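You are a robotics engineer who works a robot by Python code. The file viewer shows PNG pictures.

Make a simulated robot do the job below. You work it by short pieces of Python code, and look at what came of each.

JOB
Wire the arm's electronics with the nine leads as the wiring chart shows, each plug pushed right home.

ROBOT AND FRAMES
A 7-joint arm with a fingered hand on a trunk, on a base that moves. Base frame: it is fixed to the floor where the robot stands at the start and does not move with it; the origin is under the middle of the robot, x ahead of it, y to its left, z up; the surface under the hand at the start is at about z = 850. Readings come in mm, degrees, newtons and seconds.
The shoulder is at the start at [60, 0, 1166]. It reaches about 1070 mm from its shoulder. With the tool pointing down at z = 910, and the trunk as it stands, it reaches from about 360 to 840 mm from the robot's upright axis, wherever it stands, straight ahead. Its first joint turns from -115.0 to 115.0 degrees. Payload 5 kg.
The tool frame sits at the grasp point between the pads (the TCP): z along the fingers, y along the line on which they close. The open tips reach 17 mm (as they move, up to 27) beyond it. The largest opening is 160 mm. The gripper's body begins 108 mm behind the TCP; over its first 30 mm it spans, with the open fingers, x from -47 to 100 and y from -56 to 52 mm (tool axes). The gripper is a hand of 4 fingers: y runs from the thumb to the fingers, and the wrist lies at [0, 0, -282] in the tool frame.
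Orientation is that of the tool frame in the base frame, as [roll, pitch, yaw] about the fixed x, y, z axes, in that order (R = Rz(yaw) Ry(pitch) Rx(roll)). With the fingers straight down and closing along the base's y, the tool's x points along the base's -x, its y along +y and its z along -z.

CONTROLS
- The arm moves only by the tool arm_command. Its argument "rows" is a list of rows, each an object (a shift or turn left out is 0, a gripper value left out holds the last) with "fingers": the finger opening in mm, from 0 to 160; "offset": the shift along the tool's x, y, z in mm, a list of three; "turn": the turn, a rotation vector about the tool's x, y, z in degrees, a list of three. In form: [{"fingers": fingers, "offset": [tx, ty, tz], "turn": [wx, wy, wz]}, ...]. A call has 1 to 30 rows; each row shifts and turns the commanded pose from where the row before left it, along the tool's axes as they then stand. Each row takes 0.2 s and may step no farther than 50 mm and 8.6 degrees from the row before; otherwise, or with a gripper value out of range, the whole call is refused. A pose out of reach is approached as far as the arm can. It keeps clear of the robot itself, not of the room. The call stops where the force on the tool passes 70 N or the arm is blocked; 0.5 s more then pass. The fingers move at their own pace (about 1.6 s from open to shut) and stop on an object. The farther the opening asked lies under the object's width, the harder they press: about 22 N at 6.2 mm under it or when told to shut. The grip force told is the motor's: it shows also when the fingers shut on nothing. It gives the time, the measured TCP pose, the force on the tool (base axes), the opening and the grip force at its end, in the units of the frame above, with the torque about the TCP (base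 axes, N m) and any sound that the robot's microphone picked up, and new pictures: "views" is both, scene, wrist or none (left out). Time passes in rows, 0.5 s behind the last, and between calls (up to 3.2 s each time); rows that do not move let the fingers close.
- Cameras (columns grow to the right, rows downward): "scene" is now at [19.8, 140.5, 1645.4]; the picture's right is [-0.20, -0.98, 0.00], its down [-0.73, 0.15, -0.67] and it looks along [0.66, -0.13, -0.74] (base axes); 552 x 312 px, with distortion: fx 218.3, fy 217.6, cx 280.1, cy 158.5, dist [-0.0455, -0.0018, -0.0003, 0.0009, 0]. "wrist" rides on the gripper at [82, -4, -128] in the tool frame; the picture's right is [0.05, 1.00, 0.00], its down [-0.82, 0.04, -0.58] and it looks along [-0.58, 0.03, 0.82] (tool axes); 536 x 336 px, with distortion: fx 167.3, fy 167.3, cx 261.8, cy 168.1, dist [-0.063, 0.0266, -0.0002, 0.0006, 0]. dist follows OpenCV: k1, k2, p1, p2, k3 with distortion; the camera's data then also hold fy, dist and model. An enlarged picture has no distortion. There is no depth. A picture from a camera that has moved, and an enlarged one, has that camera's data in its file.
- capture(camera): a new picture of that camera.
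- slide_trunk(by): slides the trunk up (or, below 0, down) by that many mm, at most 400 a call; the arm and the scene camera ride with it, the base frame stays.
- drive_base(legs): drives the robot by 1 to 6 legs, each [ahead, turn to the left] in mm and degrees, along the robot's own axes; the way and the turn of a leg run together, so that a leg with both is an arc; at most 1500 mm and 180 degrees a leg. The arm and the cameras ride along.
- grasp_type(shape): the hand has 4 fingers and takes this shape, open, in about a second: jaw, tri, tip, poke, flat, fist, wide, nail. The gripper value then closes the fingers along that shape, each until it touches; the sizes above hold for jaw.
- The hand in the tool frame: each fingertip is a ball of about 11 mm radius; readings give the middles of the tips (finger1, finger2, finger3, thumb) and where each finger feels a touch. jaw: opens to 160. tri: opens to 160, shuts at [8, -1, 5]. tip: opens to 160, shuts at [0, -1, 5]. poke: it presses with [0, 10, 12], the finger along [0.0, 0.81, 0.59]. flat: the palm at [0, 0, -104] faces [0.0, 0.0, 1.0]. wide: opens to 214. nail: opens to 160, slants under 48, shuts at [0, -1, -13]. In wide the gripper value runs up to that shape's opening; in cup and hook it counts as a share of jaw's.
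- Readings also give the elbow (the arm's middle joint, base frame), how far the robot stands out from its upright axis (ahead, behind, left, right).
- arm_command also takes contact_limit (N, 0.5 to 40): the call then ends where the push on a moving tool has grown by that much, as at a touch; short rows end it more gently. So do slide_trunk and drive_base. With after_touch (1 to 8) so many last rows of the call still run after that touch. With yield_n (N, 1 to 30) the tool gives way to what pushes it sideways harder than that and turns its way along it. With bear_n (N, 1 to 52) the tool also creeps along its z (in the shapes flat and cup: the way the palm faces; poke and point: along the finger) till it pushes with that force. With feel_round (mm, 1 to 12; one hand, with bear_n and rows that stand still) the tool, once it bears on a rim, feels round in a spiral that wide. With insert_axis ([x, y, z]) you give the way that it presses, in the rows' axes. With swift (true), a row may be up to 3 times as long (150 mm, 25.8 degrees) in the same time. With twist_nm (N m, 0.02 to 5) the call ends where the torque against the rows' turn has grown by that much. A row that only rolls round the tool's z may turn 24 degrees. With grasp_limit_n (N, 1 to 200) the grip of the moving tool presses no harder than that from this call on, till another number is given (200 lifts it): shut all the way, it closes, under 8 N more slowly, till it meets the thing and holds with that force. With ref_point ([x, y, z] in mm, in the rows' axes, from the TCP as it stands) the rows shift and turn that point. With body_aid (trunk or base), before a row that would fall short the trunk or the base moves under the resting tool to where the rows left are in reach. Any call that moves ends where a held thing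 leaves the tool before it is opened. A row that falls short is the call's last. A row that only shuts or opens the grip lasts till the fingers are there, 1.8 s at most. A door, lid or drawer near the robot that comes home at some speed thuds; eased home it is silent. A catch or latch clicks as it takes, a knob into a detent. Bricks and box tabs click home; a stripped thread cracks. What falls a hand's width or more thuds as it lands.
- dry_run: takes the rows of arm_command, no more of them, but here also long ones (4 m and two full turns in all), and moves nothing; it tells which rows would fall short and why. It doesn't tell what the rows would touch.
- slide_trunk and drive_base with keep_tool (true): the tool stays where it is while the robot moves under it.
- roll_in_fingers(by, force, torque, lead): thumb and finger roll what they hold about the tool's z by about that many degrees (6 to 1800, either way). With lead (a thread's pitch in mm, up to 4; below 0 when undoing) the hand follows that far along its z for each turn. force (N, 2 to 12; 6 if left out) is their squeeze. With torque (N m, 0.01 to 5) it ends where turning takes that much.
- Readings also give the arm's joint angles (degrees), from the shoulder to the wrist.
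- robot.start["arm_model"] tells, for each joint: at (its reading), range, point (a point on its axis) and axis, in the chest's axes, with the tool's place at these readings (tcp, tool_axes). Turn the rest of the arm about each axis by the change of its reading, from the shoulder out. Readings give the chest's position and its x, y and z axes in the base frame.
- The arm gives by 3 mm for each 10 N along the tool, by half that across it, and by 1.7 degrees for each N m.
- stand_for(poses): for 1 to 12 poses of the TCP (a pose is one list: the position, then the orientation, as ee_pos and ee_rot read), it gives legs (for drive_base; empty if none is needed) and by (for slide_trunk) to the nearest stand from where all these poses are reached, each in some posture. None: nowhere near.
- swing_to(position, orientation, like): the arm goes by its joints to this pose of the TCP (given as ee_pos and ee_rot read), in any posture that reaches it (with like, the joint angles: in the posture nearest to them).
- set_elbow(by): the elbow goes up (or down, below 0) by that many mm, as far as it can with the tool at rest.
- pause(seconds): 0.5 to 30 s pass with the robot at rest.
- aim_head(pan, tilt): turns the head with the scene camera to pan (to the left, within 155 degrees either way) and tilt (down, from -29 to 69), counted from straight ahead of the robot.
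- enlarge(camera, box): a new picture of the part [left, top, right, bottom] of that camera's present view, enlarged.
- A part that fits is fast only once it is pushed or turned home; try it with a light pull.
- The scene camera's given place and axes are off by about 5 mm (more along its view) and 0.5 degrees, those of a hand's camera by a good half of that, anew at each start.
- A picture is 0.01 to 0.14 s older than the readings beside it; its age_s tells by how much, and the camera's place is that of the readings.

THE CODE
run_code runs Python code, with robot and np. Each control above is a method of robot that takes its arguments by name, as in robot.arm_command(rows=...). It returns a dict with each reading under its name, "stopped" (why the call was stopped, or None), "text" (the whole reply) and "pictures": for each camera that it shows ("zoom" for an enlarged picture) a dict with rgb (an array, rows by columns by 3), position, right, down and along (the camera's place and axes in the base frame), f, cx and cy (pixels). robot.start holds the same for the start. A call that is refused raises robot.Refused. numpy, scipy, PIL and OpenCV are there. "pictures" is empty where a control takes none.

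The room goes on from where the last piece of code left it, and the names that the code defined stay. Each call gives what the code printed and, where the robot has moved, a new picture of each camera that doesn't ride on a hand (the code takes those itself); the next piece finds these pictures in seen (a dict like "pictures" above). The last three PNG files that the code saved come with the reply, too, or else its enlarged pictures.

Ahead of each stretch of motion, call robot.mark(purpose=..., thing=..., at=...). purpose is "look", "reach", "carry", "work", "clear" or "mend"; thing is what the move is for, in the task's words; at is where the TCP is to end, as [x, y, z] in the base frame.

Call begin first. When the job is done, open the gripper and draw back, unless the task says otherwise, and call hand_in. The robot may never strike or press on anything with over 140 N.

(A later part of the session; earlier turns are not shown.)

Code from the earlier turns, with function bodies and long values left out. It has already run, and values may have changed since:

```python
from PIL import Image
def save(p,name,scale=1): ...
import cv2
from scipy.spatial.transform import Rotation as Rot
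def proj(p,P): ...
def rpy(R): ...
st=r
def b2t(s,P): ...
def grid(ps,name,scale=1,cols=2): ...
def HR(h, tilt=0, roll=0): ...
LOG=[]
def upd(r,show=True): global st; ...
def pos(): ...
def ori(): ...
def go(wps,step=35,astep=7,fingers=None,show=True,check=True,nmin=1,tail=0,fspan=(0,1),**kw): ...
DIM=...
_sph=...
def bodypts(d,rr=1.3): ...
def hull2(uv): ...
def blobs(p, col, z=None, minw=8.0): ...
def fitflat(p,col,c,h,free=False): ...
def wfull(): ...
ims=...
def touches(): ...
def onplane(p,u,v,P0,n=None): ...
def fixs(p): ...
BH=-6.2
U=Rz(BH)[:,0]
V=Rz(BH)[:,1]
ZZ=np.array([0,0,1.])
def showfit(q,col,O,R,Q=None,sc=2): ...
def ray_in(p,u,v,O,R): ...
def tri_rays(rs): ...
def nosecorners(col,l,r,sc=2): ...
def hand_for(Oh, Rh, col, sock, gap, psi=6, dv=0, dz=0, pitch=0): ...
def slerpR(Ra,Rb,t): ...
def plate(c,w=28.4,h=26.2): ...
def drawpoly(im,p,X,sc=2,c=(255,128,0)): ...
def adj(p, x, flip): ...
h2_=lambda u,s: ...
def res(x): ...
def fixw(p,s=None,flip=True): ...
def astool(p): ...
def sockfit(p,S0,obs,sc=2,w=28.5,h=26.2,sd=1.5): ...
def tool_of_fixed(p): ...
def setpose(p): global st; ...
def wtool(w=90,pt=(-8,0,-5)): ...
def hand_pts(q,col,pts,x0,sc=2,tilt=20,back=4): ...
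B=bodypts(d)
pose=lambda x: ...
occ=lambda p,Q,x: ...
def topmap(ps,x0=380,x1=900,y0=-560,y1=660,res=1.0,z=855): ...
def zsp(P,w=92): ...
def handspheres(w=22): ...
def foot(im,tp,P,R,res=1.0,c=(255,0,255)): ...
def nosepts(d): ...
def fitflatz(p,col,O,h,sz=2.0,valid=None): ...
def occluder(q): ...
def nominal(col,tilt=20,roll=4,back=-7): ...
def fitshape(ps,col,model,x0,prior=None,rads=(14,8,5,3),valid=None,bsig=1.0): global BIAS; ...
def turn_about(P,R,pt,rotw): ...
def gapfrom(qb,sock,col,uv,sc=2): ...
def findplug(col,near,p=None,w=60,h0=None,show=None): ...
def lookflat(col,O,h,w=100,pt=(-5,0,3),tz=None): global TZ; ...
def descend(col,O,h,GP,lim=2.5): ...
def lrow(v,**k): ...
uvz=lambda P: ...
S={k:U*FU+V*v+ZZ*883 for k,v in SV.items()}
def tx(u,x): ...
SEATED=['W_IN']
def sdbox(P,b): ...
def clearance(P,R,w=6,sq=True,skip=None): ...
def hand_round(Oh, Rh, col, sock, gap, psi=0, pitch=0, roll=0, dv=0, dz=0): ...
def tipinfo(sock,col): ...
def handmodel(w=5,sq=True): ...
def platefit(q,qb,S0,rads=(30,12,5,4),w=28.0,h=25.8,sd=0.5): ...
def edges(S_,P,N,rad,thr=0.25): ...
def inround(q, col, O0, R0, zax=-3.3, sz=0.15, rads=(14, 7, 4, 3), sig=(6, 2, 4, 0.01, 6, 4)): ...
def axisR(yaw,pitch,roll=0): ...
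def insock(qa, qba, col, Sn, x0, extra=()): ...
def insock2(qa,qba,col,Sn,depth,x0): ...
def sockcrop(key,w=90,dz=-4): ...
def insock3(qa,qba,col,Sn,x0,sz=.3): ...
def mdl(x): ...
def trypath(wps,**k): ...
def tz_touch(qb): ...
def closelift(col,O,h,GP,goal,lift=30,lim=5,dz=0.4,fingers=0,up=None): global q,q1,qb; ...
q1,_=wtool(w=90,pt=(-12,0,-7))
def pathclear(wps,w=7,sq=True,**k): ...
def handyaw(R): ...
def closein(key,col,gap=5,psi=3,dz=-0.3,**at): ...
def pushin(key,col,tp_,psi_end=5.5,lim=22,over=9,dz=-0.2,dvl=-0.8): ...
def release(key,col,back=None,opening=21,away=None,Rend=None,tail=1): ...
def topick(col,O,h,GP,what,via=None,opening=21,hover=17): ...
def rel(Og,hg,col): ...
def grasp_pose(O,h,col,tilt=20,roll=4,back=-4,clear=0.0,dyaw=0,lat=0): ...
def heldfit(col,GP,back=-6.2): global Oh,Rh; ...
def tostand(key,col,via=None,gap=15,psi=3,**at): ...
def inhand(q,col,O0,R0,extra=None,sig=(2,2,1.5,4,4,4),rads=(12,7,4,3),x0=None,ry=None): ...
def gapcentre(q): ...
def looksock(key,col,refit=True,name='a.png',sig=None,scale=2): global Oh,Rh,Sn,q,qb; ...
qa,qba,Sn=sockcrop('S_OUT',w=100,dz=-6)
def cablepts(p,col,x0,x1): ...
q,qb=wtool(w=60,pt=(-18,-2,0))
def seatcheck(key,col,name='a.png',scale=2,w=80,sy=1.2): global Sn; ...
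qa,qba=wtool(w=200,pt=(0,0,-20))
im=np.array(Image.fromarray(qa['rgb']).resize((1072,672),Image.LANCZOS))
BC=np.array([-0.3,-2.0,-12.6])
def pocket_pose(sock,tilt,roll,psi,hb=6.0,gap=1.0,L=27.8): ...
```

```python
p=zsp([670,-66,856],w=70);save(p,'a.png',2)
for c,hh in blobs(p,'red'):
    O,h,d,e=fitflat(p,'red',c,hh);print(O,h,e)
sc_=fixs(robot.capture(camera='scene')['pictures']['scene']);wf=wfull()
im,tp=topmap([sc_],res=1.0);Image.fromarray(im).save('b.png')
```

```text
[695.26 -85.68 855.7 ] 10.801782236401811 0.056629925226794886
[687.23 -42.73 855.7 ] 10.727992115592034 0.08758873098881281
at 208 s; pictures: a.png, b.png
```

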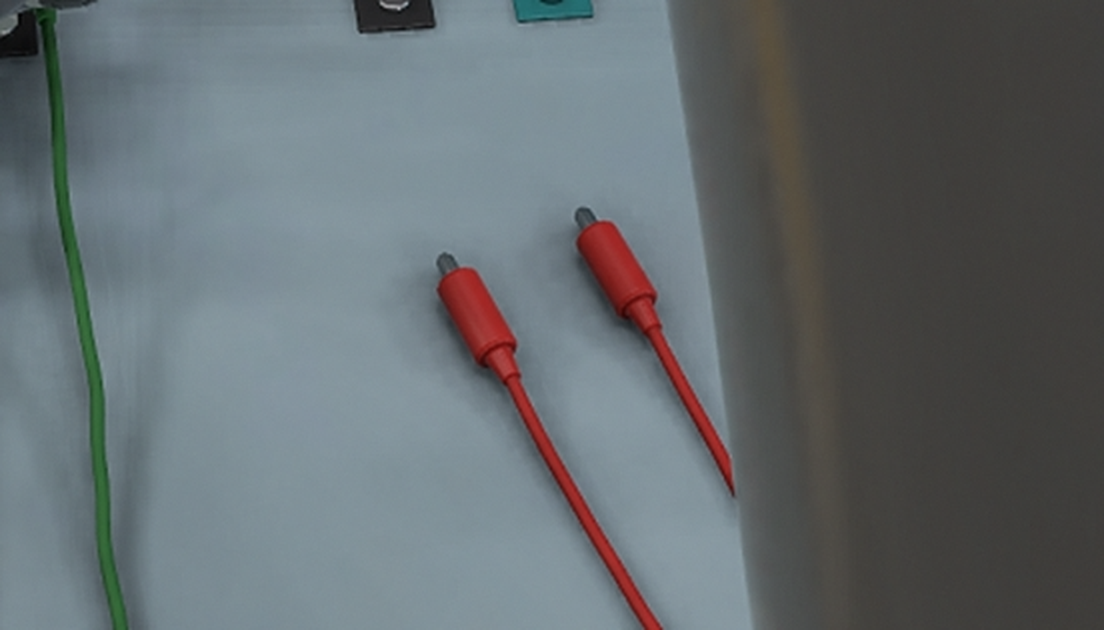

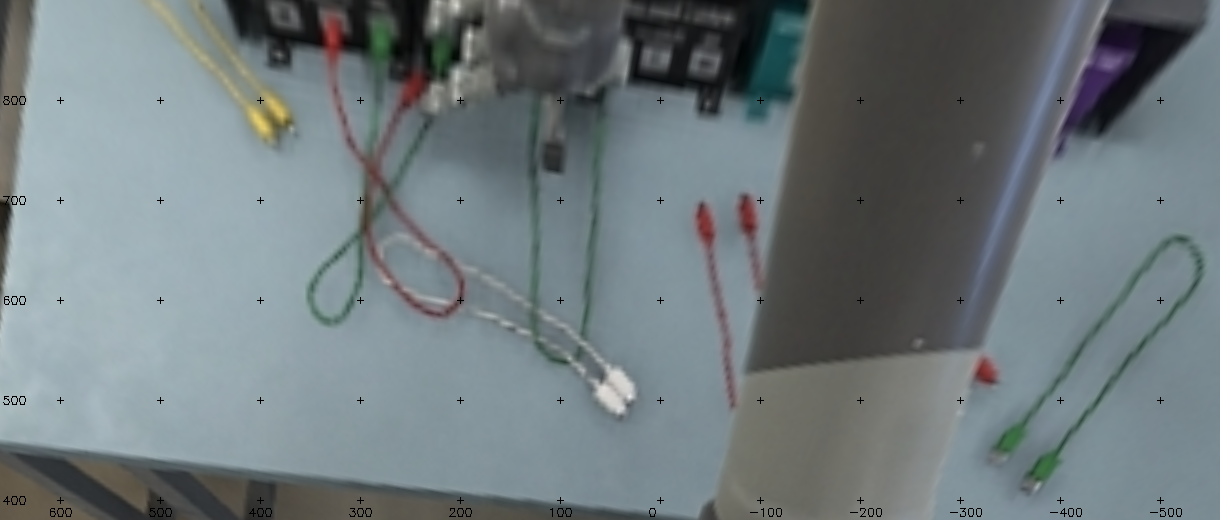

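```python
O=np.array([695.26,-85.68,855.7])+[-3.5,-3.3,0];h=10.8
GP=dict(tilt=18,roll=4.5,back=-12.3)
G,RG=grasp_pose(O,h,'red',clear=17,**GP)
robot.mark(purpose='clear',thing='green plug seated in ELBOW IN',at=[float(v) for v in pos()-U*45+ZZ*38])
r=go([(pos()-U*6.5,None)],step=3.5,check=False,show=False);print('pull %.1f N'%np.dot(r['contact_force'],U),r.get('heard'))
upd(robot.arm_command(rows=[dict(fingers=15)]),False)
p0=pos();R0=ori()
wps=[(p0-U*14+ZZ*12,R0),(p0-U*55-V*20+ZZ*40,slerpR(R0,RG,0.3)),(G+ZZ*30+V*25,RG),(G+ZZ*12,RG),(G,RG)]
print(pathclear(wps,w=15,sq=False,step=32,astep=7));trypath(wps,step=32,astep=7)
robot.mark(purpose='reach',thing='red plug for ELBOW POWER',at=[float(v) for v in G-ZZ*17])
r=go(wps,step=32,astep=7,tail=3)
O,h,im=lookflat('red',O,h,w=110,pt=(-10,0,5));Image.fromarray(im).resize((1072,672)).save('a.png');save(wfull(),'b.png',2)
```

```text
pull 1.5 N None
{}
rows 11 end q [ 58.  40.  45. 126. -60.  20. -76.] err 0.0 min clear 99 every row is in reach
| t=212.1 ee_pos=[656.4, -96.0, 868.3] ee_rot=[175.4, 18.1, -170.5] contact_force=[0.6, 0.0, -0.7] moment=[0.0, 0.0, -0.02] gripper_width=14.7 finger_force=0.1 fingertips=[[29.5, 124.3, -15.2], [0.5, 18.1, -12.0], [-29.7, 123.9, -15.6], [-0.3, -20.5, -14.0]] joint angles=[57.5, 40.2, 44.8, 125.9, -59.9, 18.9, -76.2]
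    {'mean force': [0.28, -0.13, -0.1], "joints allow a turn about the tool's z of": [360.0, -100.0]}
plug [692.99 -90.4  855.7 ] 10.7 e 0.19 bias -0.6 back,lat,nailh [-13.2   0.2  17. ]
at 212 s; pictures: scene, a.png, b.png
```

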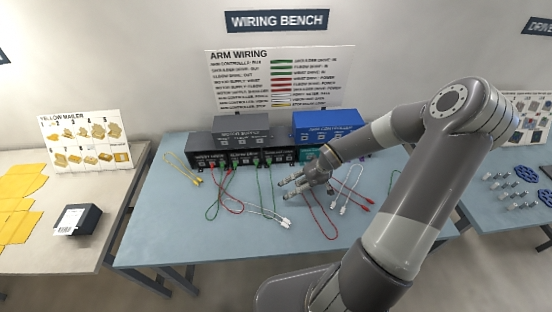

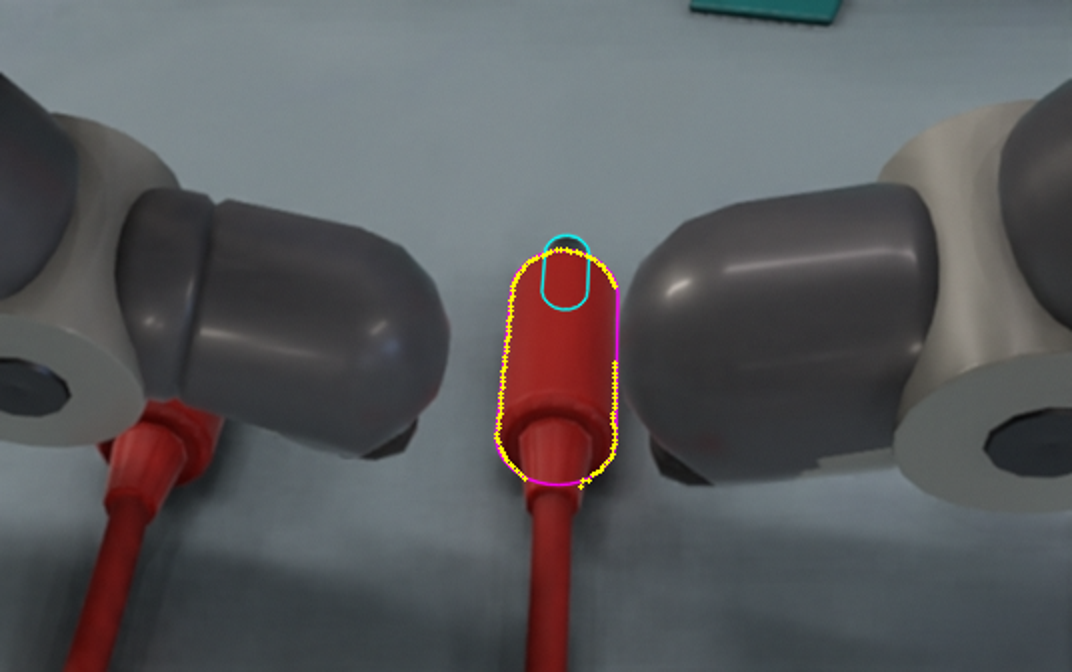

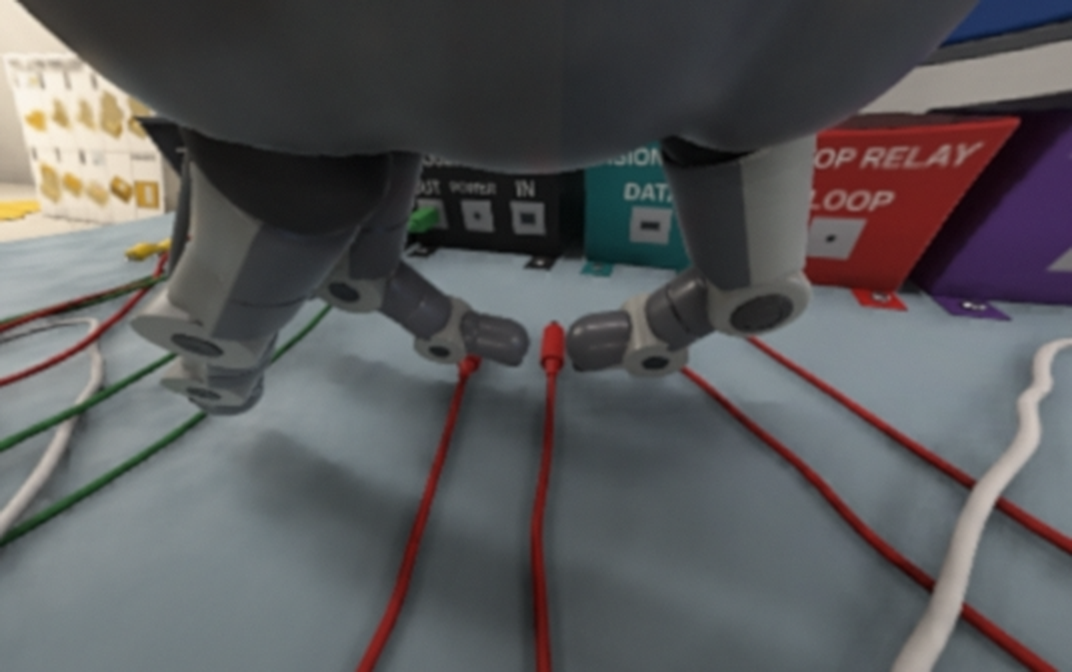

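```python
descend('red',O,h,GP,lim=2.5)
O,h,im=lookflat('red',O,h,w=100,pt=(-10,0,0),tz=tz_touch);Image.fromarray(im).resize((1072,672)).save('a.png')
```

```text
| t=214.8 ee_pos=[657.7, -94.5, 851.6] ee_rot=[175.3, 17.7, -171.0] contact_force=[0.0, -0.1, 0.7] moment=[-0.02, -0.01, -0.01] gripper_width=14.8 finger_force=0.0 fingertips=[[29.5, 124.3, -15.2], [0.5, 18.1, -12.0], [-29.7, 123.9, -15.6], [-0.3, -20.5, -14.0]] joint angles=[54.1, 41.4, 41.0, 125.2, -61.3, 16.8, -73.1]
    {'stopped': "stopped in row 5: the force on the tool changed by as much as was asked; the commanded pose now lies on the row's line, as far along as the tool got", 'touch': [None, None, None, [7.6, -21.2, -1.9]], "joints allow a turn about the tool's z of": [360.0, -110.0], 'stopped in row 5': "the force on the tool changed by as much as was asked; the commanded pose now lies on the row's line, as far along as the tool got"}
[None, None, None, array([ 653.8, -116.7,  849.4])]
plug [693.07 -90.7  854.71] 10.6 e 0.15 bias -0.9 back,lat,nailh [-11.5   1.4  -1.2]
at 215 s; pictures: scene, a.png
```

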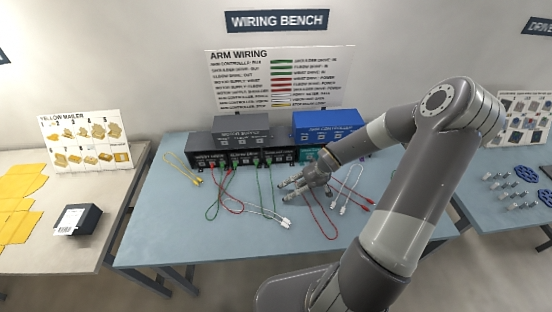

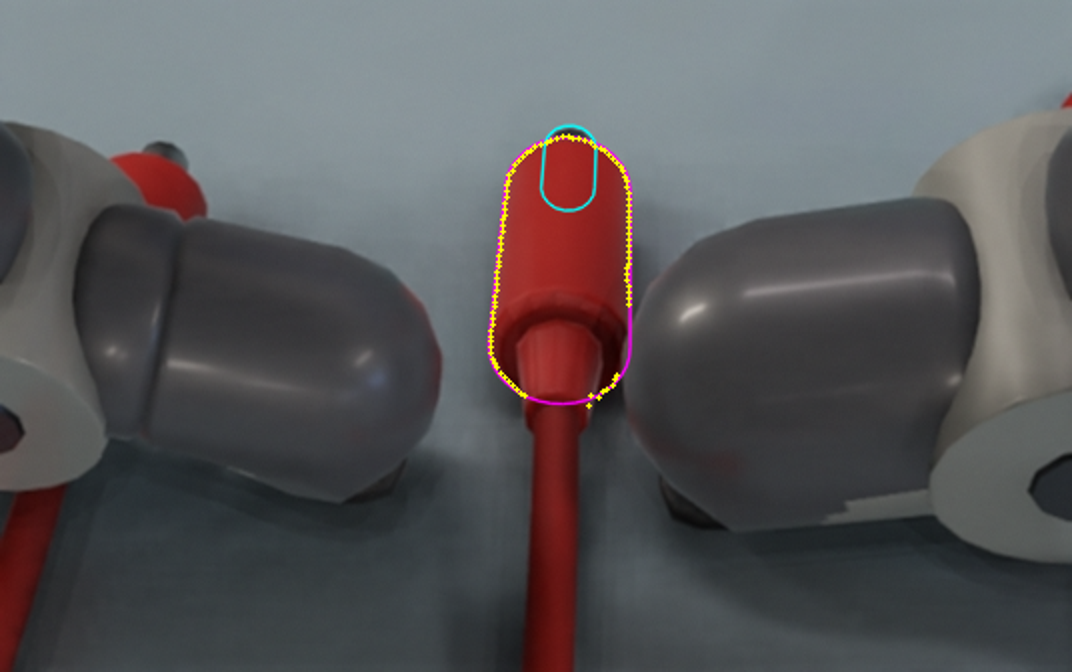

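```python
GP['back']=-12.0
closelift('red',O,h,GP,'E_PWR',lift=25,lim=6,dz=0.8)
grid([q1,q],'a.png',1,2);save(wfull(),'b.png',2);save(zsp(pos(),w=50),'c.png',2)
```

```text
| t=216.3 ee_pos=[657.5, -97.0, 852.3] ee_rot=[175.2, 17.7, -171.0] contact_force=[-0.2, 0.2, 0.0] moment=[-0.01, -0.04, 0.02] gripper_width=0.0 finger_force=5.7 fingertips=[[29.6, 119.4, -9.8], [0.0, 8.9, -11.1], [-29.9, 118.3, -9.8], [-0.3, -13.8, -13.7]] joint angles=[54.7, 41.5, 41.4, 125.2, -61.2, 17.1, -73.7]
    {'mean force': [-0.05, 0.0, 0.32], 'touch': [None, [-5.8, 1.5, -2.0], None, [-7.5, -4.6, -3.4]], "joints allow a turn about the tool's z of": [360.0, -110.0]}
| t=217.9 ee_pos=[656.7, -96.6, 877.1] ee_rot=[175.3, 17.7, -170.9] contact_force=[-1.2, 0.6, 0.7] moment=[-0.02, -0.01, 0.03] gripper_width=0.0 finger_force=6.1 fingertips=[[29.1, 95.6, 4.2], [-0.5, 9.4, -11.2], [-30.1, 99.3, 3.2], [-0.3, -13.8, -13.7]] joint angles=[58.9, 39.9, 46.7, 125.5, -58.4, 21.0, -78.1]
    {'touch': [None, [-5.9, 0.5, -3.5], None, [-6.8, -6.1, -2.9]], "joints allow a turn about the tool's z of": [360.0, -100.0]}
at 218 s; pictures: scene, a.png, b.png, c.png
```

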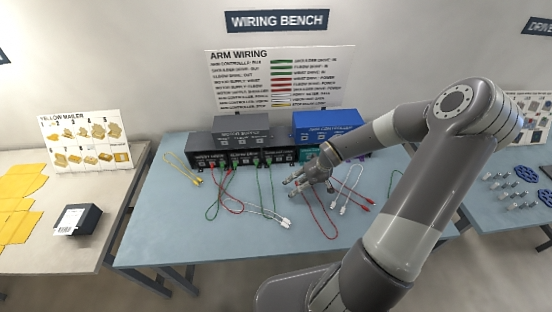

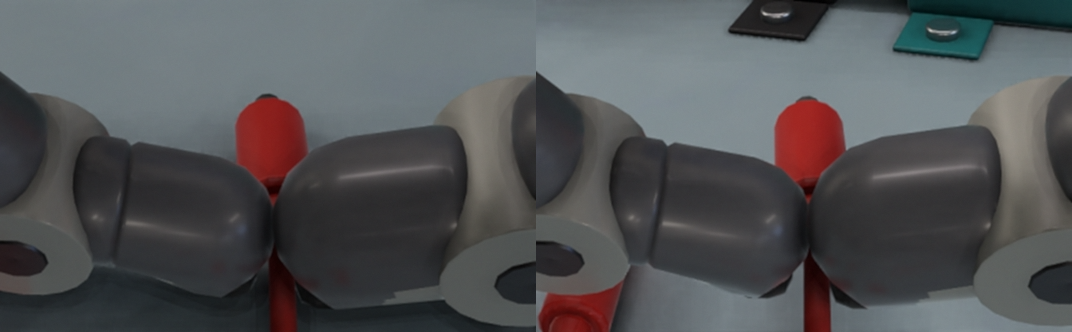

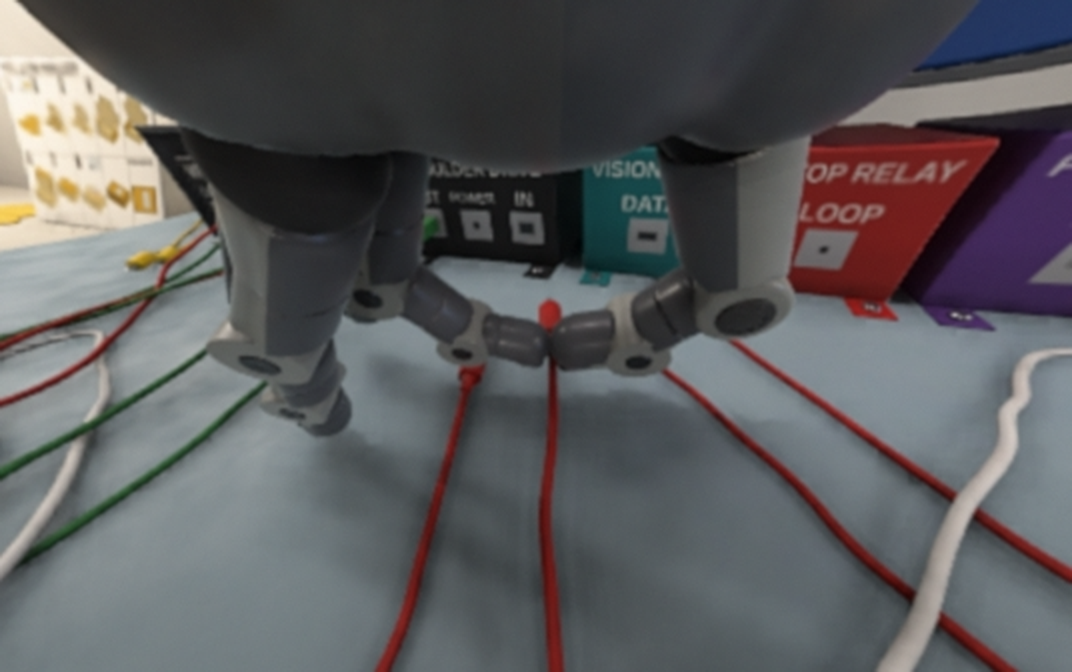

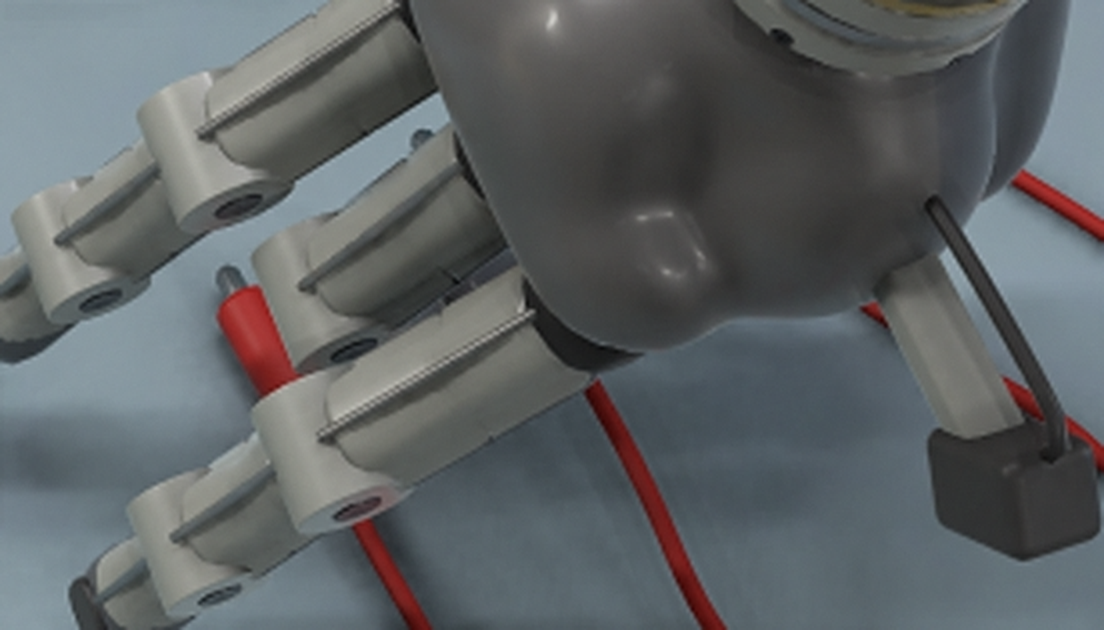

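```python
def nosetip(q,col,O,R):
    return proj(q,O+R[:,0]*DIM[col]['n'])
def inpocket(q,col,O0,R0,srear=(0.3,0.15,0.4),rads=(14,7,4,3),bs=0.5):
    # plug pinched at its strain relief: the rear face's centre is nearly fixed, pitch and yaw are free
    B=bodypts(DIM[col]);L=DIM[col]['L'];r0=O0-R0[:,0]*L;rnd=DIM[col]['round']
    def pose(x):
        R=R0@Rot.from_euler('xyz',x[3:],degrees=True).as_matrix();return r0+R0@x[:3]+R[:,0]*L,R
    sig=np.array(list(srear)+[.01 if rnd else 5,10,8])
    x,Qs,e=fitshape([q],col,lambda x:B@pose(x)[1].T+pose(x)[0],np.zeros(6),prior=lambda x:x/sig*0.7,rads=rads,valid=occluder(q),bsig=bs)
    return (*pose(x),x,Qs[0],e)
q,qb=wtool(w=60,pt=(-20,-2,0))
O0,R0=nominal('red',18,4.5,-12.0);print('nominal rear',O0-R0[:,0]*27.8)
O0=O0+R0[:,2]*(-0.8);O0[1]+=-2.4-(O0-R0[:,0]*27.8)[1]
Oh,Rh,x,Q,e=inpocket(q,'red',O0,R0);print(Oh,Oh-Rh[:,0]*27.8,x.round(1),e,BIAS,len(Q))
Image.fromarray(showfit(q,'red',Oh,Rh,Q,sc=2)).save('a.png')
def handmodel(w=5,sq=True):
    o=(w-5)/2;segs={}
    segs['fin']=[((0,12+o,-12.3),10.3),((0,36+o,-16.5),10.3),((0,60.5+o*.9,-50),12),((0,28,-108),13)]
    segs['thumb']=[((0,-16.5-o,-14),12.2),((0,-40-o,-17.5),12.2),((0,-66.7-o*.9,-50.5),14.5),((0,-35,-108),16)]
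    for n,x in(('F+',30),('F-',-30)):
        if sq=='now': t=np.array(st['fingertips'][0 if x>0 else 2]);k=(124-t[1])/16
        else: k=1. if sq else 0.
        a=np.array([(x,124,-14.5),(x,112,-31),(x,82,-62)]);b=np.array([(x,108,-3),(x,98.7,-22),(x,77,-58)]);c=a+(b-a)*k
        if sq=='now': c[0]=t
        segs[n]=[(c[0],10.3),(c[1],10.3),(c[2],12.5),((x,28,-108),14)]
        d=c[0]-c[1];d/=np.linalg.norm(d);segs[n+'n']=[(c[0]+d*9+np.array([-7.5,d[2],-d[1]])*[1,7,7],2),(c[0]+d*9+np.array([7.5,d[2],-d[1]])*[1,7,7],2)]
    segs['palm']=[((-22,25,-133),26),((-22,-28,-133),26),((22,-28,-133),26),((22,25,-133),26)];segs['cam']=[((85,-4,-124),16),((85,-4,-140),16)]
    segs['wrist']=[((0,0,-170),42),((0,0,-282),45)]
    out={}
    for n,s_ in segs.items():
        P=[];
        for (a,ra),(b,rb) in zip(s_[:-1],s_[1:]):
            for t in np.linspace(0,1,6):P.append(np.r_[np.array(a)*(1-t)+np.array(b)*t,ra*(1-t)+rb*t])
        out[n]=np.array(P)
    return out
print(handmodel(21,False)['F-n'][[0,-1]])
for roll in (3,5,7,9):
  for psi in (2,5):
    P,R=hand_round(Oh,Rh,'red',S['E_PWR'],-8.6,psi=0,roll=roll);P,R=turn_about(P,R,P+R@(Oh-Rh[:,0]*27.8),[0,0,psi]);print(roll,psi,rpy(R).round(1),clearance(P,R,w=-1,sq='now'),clearance(P,R,w=-1,sq=True))
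```

```text
nominal rear [-8.6  -2.32 -0.92]
[-34.72  -0.44   9.29] [-8.71 -2.39 -0.32] [ 0.3 -0.   0.3  0.   1.9  4.2] 0.2870119023144463 -0.7607183394578959 43
[[-37.5  134.95 -11.34   2.  ]
 [-22.5  134.95 -11.34   2.  ]]
3 2 [176.8  20.  170.7] {'thumb:E_IN': 2.9, 'F-:box': -5.9, 'F-:W_IN': -6.2, 'F-n:box': -7.0, 'F-n:W_IN': -5.5} {'thumb:E_IN': 2.9, 'F-:box': -4.0, 'F-:W_IN': -0.0, 'F-n:box': -4.8, 'F-n:W_IN': 2.3}
3 5 [176.8  20.  173.7] {'thumb:E_IN': 1.7, 'F-:box': -0.6, 'F-:W_IN': -6.3, 'F-n:box': -1.2, 'F-n:W_IN': -5.5} {'thumb:E_IN': 1.7, 'F-:box': 1.8, 'F-:W_IN': -0.0, 'F-n:box': 1.5, 'F-n:W_IN': 2.7}
5 2 [174.7  19.8 170. ] {'thumb:E_IN': 1.9, 'F-:box': -5.9, 'F-:W_IN': -2.7, 'F-n:box': -7.0, 'F-n:W_IN': -1.7} {'thumb:E_IN': 1.9, 'F-:box': -4.0, 'F-:W_IN': 3.7, 'F-n:box': -4.8, 'F-n:W_IN': 5.9}
5 5 [174.7  19.8 173. ] {'thumb:E_IN': 0.6, 'F-:box': -0.6, 'F-:W_IN': -2.8, 'F-n:box': -1.2, 'F-n:W_IN': -1.7} {'thumb:E_IN': 0.6, 'F-:box': 1.7, 'F-:W_IN': 3.7, 'F-n:box': 1.4}
7 2 [172.6  19.6 169.2] {'thumb:E_IN': 1.0, 'F-:box': -5.9, 'F-:W_IN': 0.8, 'F-n:box': -7.1, 'F-n:W_IN': 2.2} {'thumb:E_IN': 1.0, 'F-:box': -4.0, 'F-n:box': -4.8}
7 5 [172.6  19.6 172.2] {'thumb:E_IN': -0.3, 'F-:box': -0.7, 'F-:W_IN': 0.7, 'F-n:box': -1.3, 'F-n:W_IN': 2.2} {'thumb:E_IN': -0.3, 'F-:box': 1.7, 'F-n:box': 1.4}
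9 2 [170.5  19.4 168.5] {'thumb:E_IN': 0.2, 'F-:box': -5.9, 'F-:W_IN': 4.3, 'F-n:box': -7.1, 'F-n:W_IN': 6.0} {'thumb:E_IN': 0.2, 'F-:box': -4.0, 'F-n:box': -4.9}
9 5 [170.5  19.4 171.5] {'thumb:E_IN': -1.2, 'F-:box': -0.7, 'F-:W_IN': 4.1, 'F-n:box': -1.3, 'F-n:W_IN': 6.0} {'thumb:E_IN': -1.2, 'F-:box': 1.6, 'F-n:box': 1.3}
at 218 s; pictures: a.png
```

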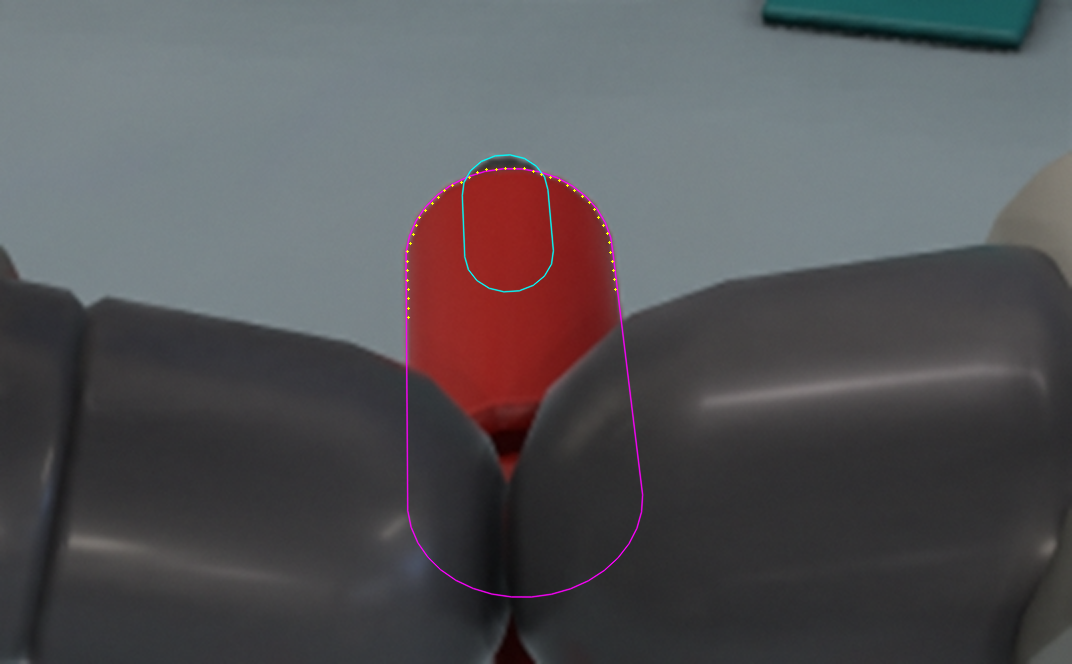

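```python
O0,R0=nominal('red',18,4.5,-12.0);O0=O0+R0[:,2]*(-0.8);O0[1]+=-1.6-(O0-R0[:,0]*27.8)[1]
Oh,Rh,x,Q,e=inpocket(q,'red',O0,R0);print(Oh,Oh-Rh[:,0]*27.8,x.round(1),e,BIAS,len(Q))
def looksock(key,col,refit=True,name='a.png',sig=None,scale=2,w=80):
    global Oh,Rh,q,qb,Sn
    q,qb=wtool(w=w,pt=tuple((b2t(st,S[key])+Oh-Rh[:,0]*10)/2));Q=None
    if refit:
        if POCKET: Oh,Rh,x,Q,e=inpocket(q,col,Oh,Rh,srear=(.05,.05,.1))
        else:
            sig=sig or ((.1,2,2.5,.01,6,4) if DIM[col]['round'] else (.1,1,1.5,2,4,3))
            Oh,Rh,x,Q,e=inhand(q,col,Oh,Rh,sig=sig,rads=(14,7,4,3),ry=((Oh-Rh[:,0]*DIM[col]['L'])[1],0.08))
        print('in-hand change',x.round(1),'e',round(e,2),'bias',round(BIAS,1),len(Q))
    Sn,n,e=platefit(q,qb,S[key]);print('socket',uvz(Sn),n,round(e,2))
    im=showfit(q,col,Oh,Rh,Q,sc=scale);drawpoly(im,qb,plate(Sn,28,25.8),sc=scale);Image.fromarray(im).save(name)
    assert n>12 and np.linalg.norm(Sn-S[key])<9
    return tipinfo(Sn,col)
def tostand(key,col,via=None,gap=15,psi=3,step=26,**at):
    P1,R1=(hand_round if DIM[col]['round'] else hand_for)(Oh,Rh,col,S[key],gap,psi=psi,**at)
    wps=(via(P1,R1) if via else [])+[(P1-U*30+ZZ*12,R1),(P1-U*9,R1),(P1,R1)]
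    pc=pathclear(wps,step=step,astep=7,w=st['gripper_width'],sq='now');print('path',pc);assert min([9]+list(pc.values()))>-1
    r=go(wps,step=step,astep=7,tail=3);assert r is not None
    return looksock(key,col)
POCKET=True
tp_=tostand('E_PWR','red',via=lambda P,R:[(pos()+ZZ*28+V*30+U*5,slerpR(ori(),R,0.15)),(P-U*50-V*45+ZZ*35,R)],gap=12,psi=2,roll=7)
```

```text
[-34.75  -0.51   9.33] [-8.69 -1.68 -0.28] [ 0.3 -0.1  0.2 -0.   2.   2.6] 0.33463272703576763 -0.7222419735815344 42
path {'F-:W_IN': 1.1, 'F-n:W_IN': 3.7}
| t=221.4 ee_pos=[771.5, 164.1, 881.4] ee_rot=[172.4, 19.8, 171.0] contact_force=[-0.5, 0.4, -0.6] moment=[-0.01, -0.01, 0.02] gripper_width=0.0 finger_force=5.6 fingertips=[[29.1, 95.6, 4.2], [0.4, 9.4, -11.4], [-30.1, 99.3, 3.2], [-0.3, -13.8, -13.7]] joint angles=[5.6, 41.1, 26.7, 108.2, -62.7, 23.8, -24.7]
    {'mean force': [0.31, -0.08, 0.05], 'touch': [None, [-6.5, 1.0, -3.7], None, [-6.1, -5.0, -3.5]], "joints allow a turn about the tool's z of": [310.0, -150.0]}
in-hand change [-0.   0.   0.  -0.   0.2 -0.2] e 0.16 bias 0.3 42
socket [808.6 248.1 883.9] 61 0.08
tip u,v,z [-12.3  -1.    0.4] yaw,pitch,roll [ 2.  -0.   2.5] F [-0.5  0.3 -0.6]
at 221 s; pictures: scene, a.png
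```

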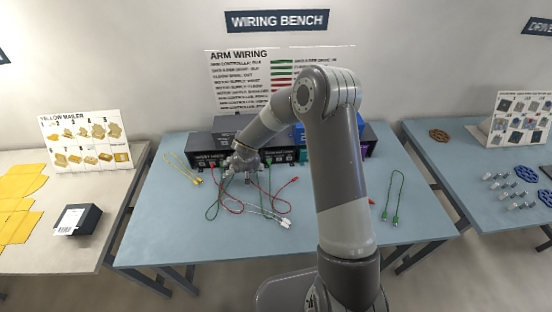

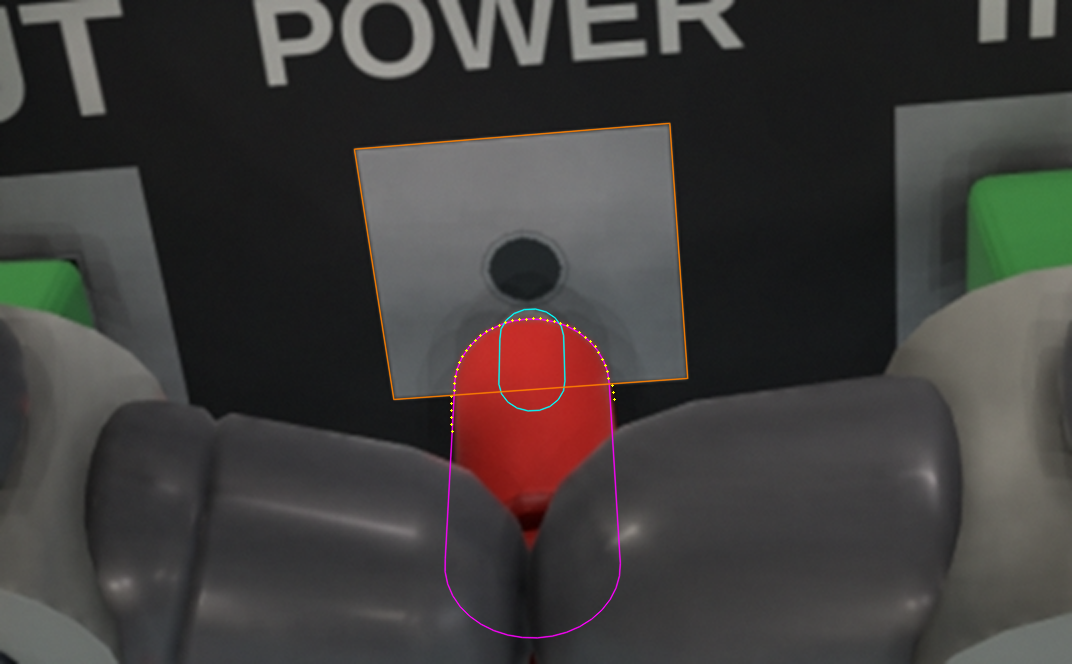

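```python
tp_=closein('E_PWR','red',gap=3.5,psi=2.5,dz=0.0,roll=7)
a_,_=wtool(w=60,pt=tuple(b2t(st,S['E_OUT']-U*5)));b_,_=wtool(w=60,pt=tuple(b2t(st,S['E_IN']-U*5)));grid([a_,b_],'b.png',1,2)
```

```text
| t=222.7 ee_pos=[781.2, 164.3, 879.7] ee_rot=[172.6, 20.0, 171.5] contact_force=[-0.2, 0.1, -1.0] moment=[0.01, -0.01, -0.01] gripper_width=0.0 finger_force=5.9 fingertips=[[29.1, 95.6, 4.2], [0.4, 9.4, -11.4], [-30.1, 99.3, 3.2], [-0.3, -13.8, -13.7]] joint angles=[6.4, 42.3, 27.5, 106.5, -62.2, 24.8, -27.2]
    {'mean force': [0.27, 0.37, -0.22], 'touch': [None, [-6.2, 1.2, -3.1], None, [-5.6, -4.3, -2.3]], "joints allow a turn about the tool's z of": [310.0, -150.0]}
in-hand change [-0. -0. -0. -0. -0. -0.] e 0.28 bias 0.1 43
socket [808.  248.4 883.3] 60 0.08
tip u,v,z [-3.6 -0.  -0. ] yaw,pitch,roll [ 2.6 -0.1  2.5] F [-0.2  0.1 -1. ]
at 223 s; pictures: scene, a.png, b.png
```

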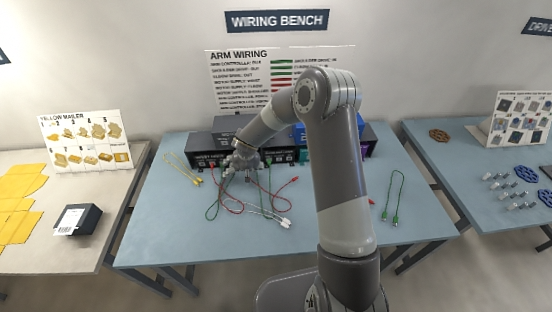

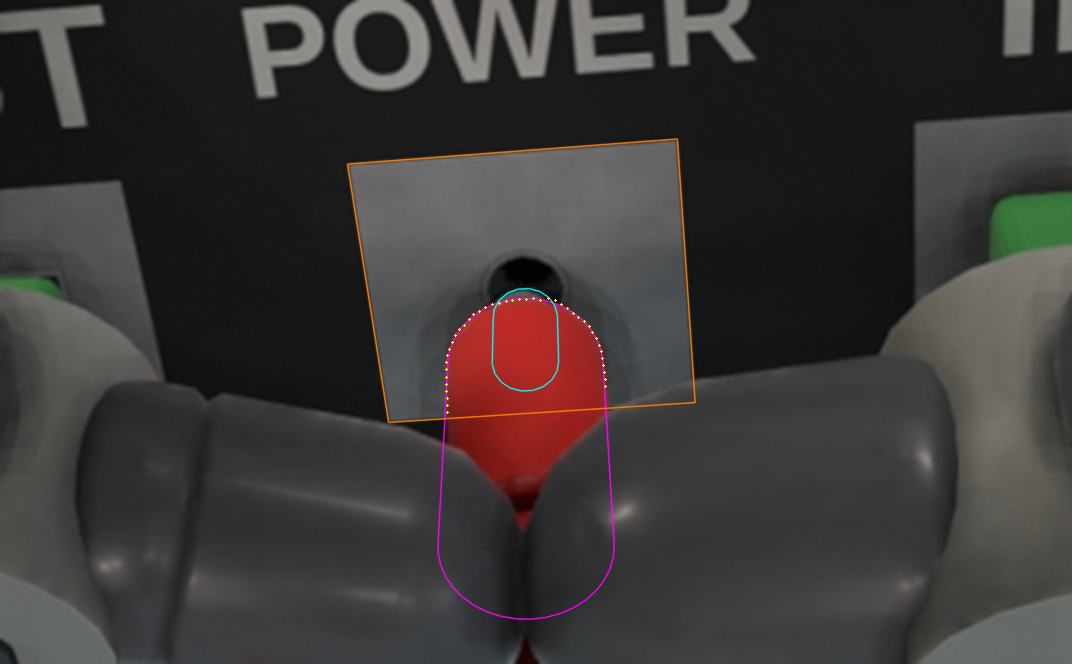

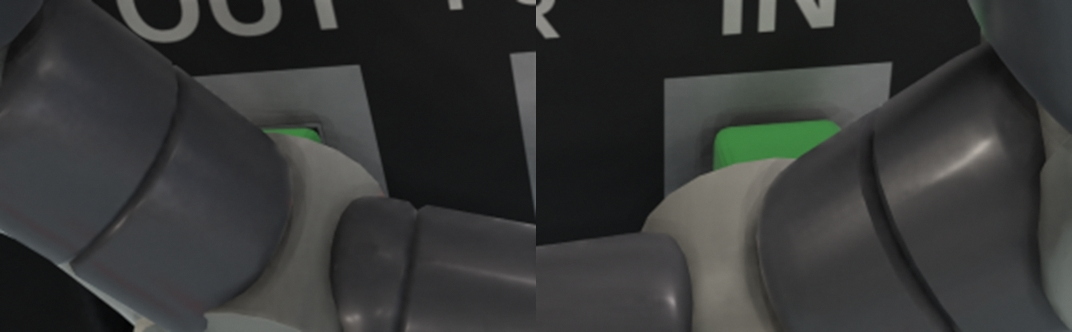

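```python
r=pushin('E_PWR','red',tp_,psi_end=2.5,lim=24,over=14,dz=0.0,dvl=0.3)
x=seatcheck('E_PWR','red');print([None if t is None else uvz(t) for t in touches()])
```

```text
| t=226.9 ee_pos=[792.7, 164.2, 881.6] ee_rot=[172.9, 19.3, 173.2] contact_force=[-5.6, 0.1, 0.3] moment=[-0.05, 0.04, -0.01] gripper_width=0.0 finger_force=6.0 fingertips=[[30.2, 101.7, 0.9], [0.1, 7.2, -12.0], [-29.6, 103.3, 1.0], [0.3, -12.4, -15.1]] joint angles=[8.3, 44.3, 29.8, 103.4, -60.8, 27.5, -33.4]
    {'stopped': "stopped in row 18: the force on the tool changed by as much as was asked; the commanded pose now lies on the row's line, as far along as the tool got", 'touch': [None, None, None, [-2.9, -2.8, -6.3]], "joints allow a turn about the tool's z of": [310.0, -140.0], 'stopped in row 18': "the force on the tool changed by as much as was asked; the commanded pose now lies on the row's line, as far along as the tool got"}
socket [808.6 247.3 884.5] 47 0.08
seat: gap 5.9 yaw 0.7 pitch -0.0 dv -0.3 roll 0.0 e 0.24 29
[None, None, None, array([772.8, 244.9, 887.6])]
at 227 s; pictures: scene, a.png
```

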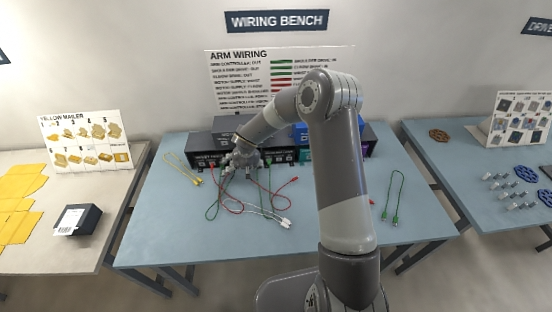

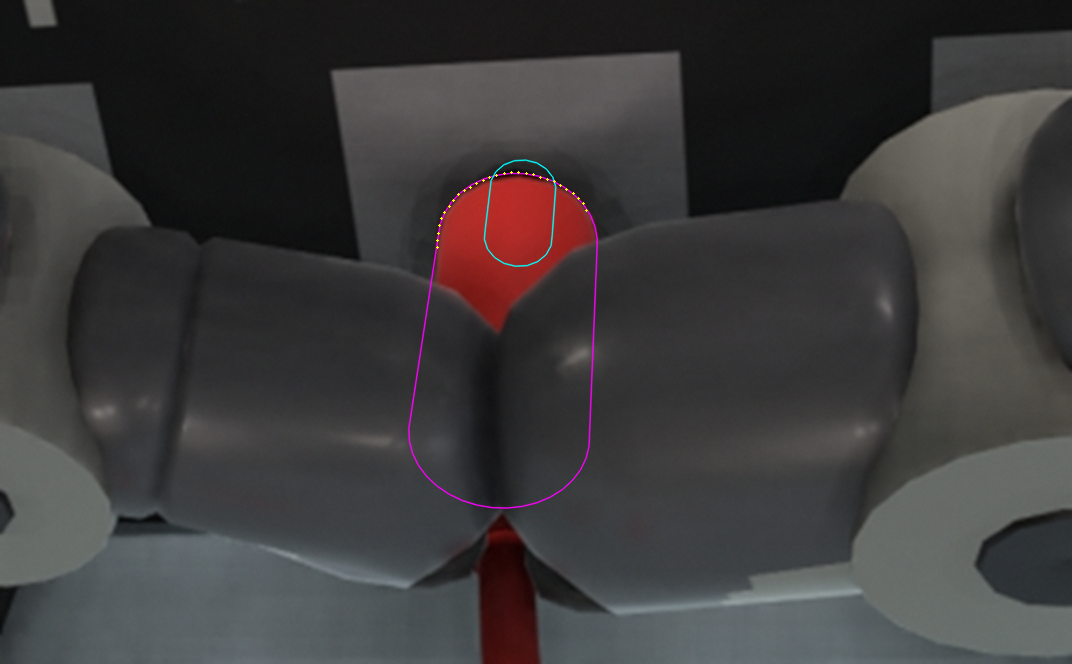

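```python
qa,qba,Sn=sockcrop('E_PWR',w=70,dz=-10)
B=bodypts(DIM['red'])
def pose_(x):
    R=axisR(x[3],x[4]);return Sn+V*x[1]+ZZ*x[2]+R[:,0]*(x[0]-9.6),R
ims=[]
for pit in (-4,-8,-12,-16):
    x,Qs,e=fitshape([qba],'red',lambda x:B@pose_(x)[1].T+pose_(x)[0],[5,0,0,0,pit],prior=lambda x:[x[1]/.3,x[2]/.05,(x[4]-pit)/.05],rads=(14,8,5,3),valid=occluder(qa),bsig=.3)
    O_,R_=pose_(x);rear=O_-R_[:,0]*27.8;print(pit,x.round(1),round(e,2),'rear tool',b2t(st,rear).round(1),uvz(rear))
    im=showfit(qba,'red',O_,R_,Qs[0],sc=1);a=np.radians(np.arange(0,360,20))
    drawpoly(im,qba,rear-R_[:,0]*10+2.7*(np.cos(a)[:,None]*R_[:,1]+np.sin(a)[:,None]*R_[:,2]),sc=1);ims.append(im)
grid(ims,'a.png',1,2);save(qa,'b.png',2);save(zsp(S['E_PWR']-U*20,w=60),'c.png',2)
```

```text
Traceback (most recent call last):
  File "code135", line 1, in <module>
    qa,qba,Sn=sockcrop('E_PWR',w=70,dz=-10)
              ~~~~~~~~^^^^^^^^^^^^^^^^^^^^^
  File "code75", line 4, in sockcrop
    Sn,n,e=platefit(qa,qba,S[key]);assert n>12 and np.linalg.norm(Sn-S[key])<9,(Sn,n)
                                          ^^^^^^^^^^^^^^^^^^^^^^^^^^^^^^^^^^^^
AssertionError: (array([830.28, 158.58, 798.5 ]), 0)
at 227 s; pictures: 446_zoom.png
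```

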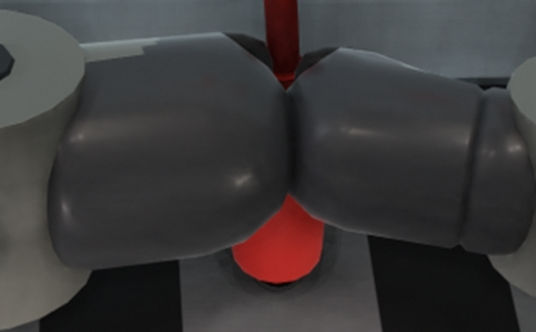

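```python
qa,qba,Sn=sockcrop('E_PWR',w=90,dz=-8)
B=bodypts(DIM['red'])
def pose_(x):
    R=axisR(x[3],x[4]);return Sn+V*x[1]+ZZ*x[2]+R[:,0]*(x[0]-9.6),R
ims=[]
for pit in (-2,-5,-8,-12):
    x,Qs,e=fitshape([qba],'red',lambda x:B@pose_(x)[1].T+pose_(x)[0],[5,0,0,0,pit],prior=lambda x:[x[1]/.3,x[2]/.05,(x[4]-pit)/.05],rads=(14,8,5,3),valid=occluder(qa),bsig=.3)
    O_,R_=pose_(x);rear=O_-R_[:,0]*27.8;print(pit,x.round(1),round(e,2),'rear tool',b2t(st,rear).round(1),uvz(rear))
    im=showfit(qba,'red',O_,R_,Qs[0],sc=1);a=np.radians(np.arange(0,360,20))
    drawpoly(im,qba,rear-R_[:,0]*10+2.7*(np.cos(a)[:,None]*R_[:,1]+np.sin(a)[:,None]*R_[:,2]),sc=1);ims.append(im)
grid(ims,'a.png',1,2);save(qa,'b.png',2);save(zsp(S['E_PWR']-U*20,w=60),'c.png',2)
```

```text
socket [808.4 247.3 884.4] 47 0.06
-2 [ 4.4  0.1  0.   2.8 -2. ] 0.2 rear tool [-3.9 -2.5 -1.3] [775.4 245.8 883.3]
-5 [ 5.1  0.1  0.   2.7 -5. ] 0.24 rear tool [-4.1 -2.6  0.6] [776.3 245.9 881.6]
-8 [ 5.8  0.1  0.   2.5 -8. ] 0.29 rear tool [-4.4 -2.6  2.4] [777.1 246.1 880. ]
-12 [  6.5   0.1  -0.    1.9 -12. ] 0.43 rear tool [-4.7 -2.6  4.6] [778.2 246.4 878. ]
at 227 s; pictures: a.png, b.png, c.png
```

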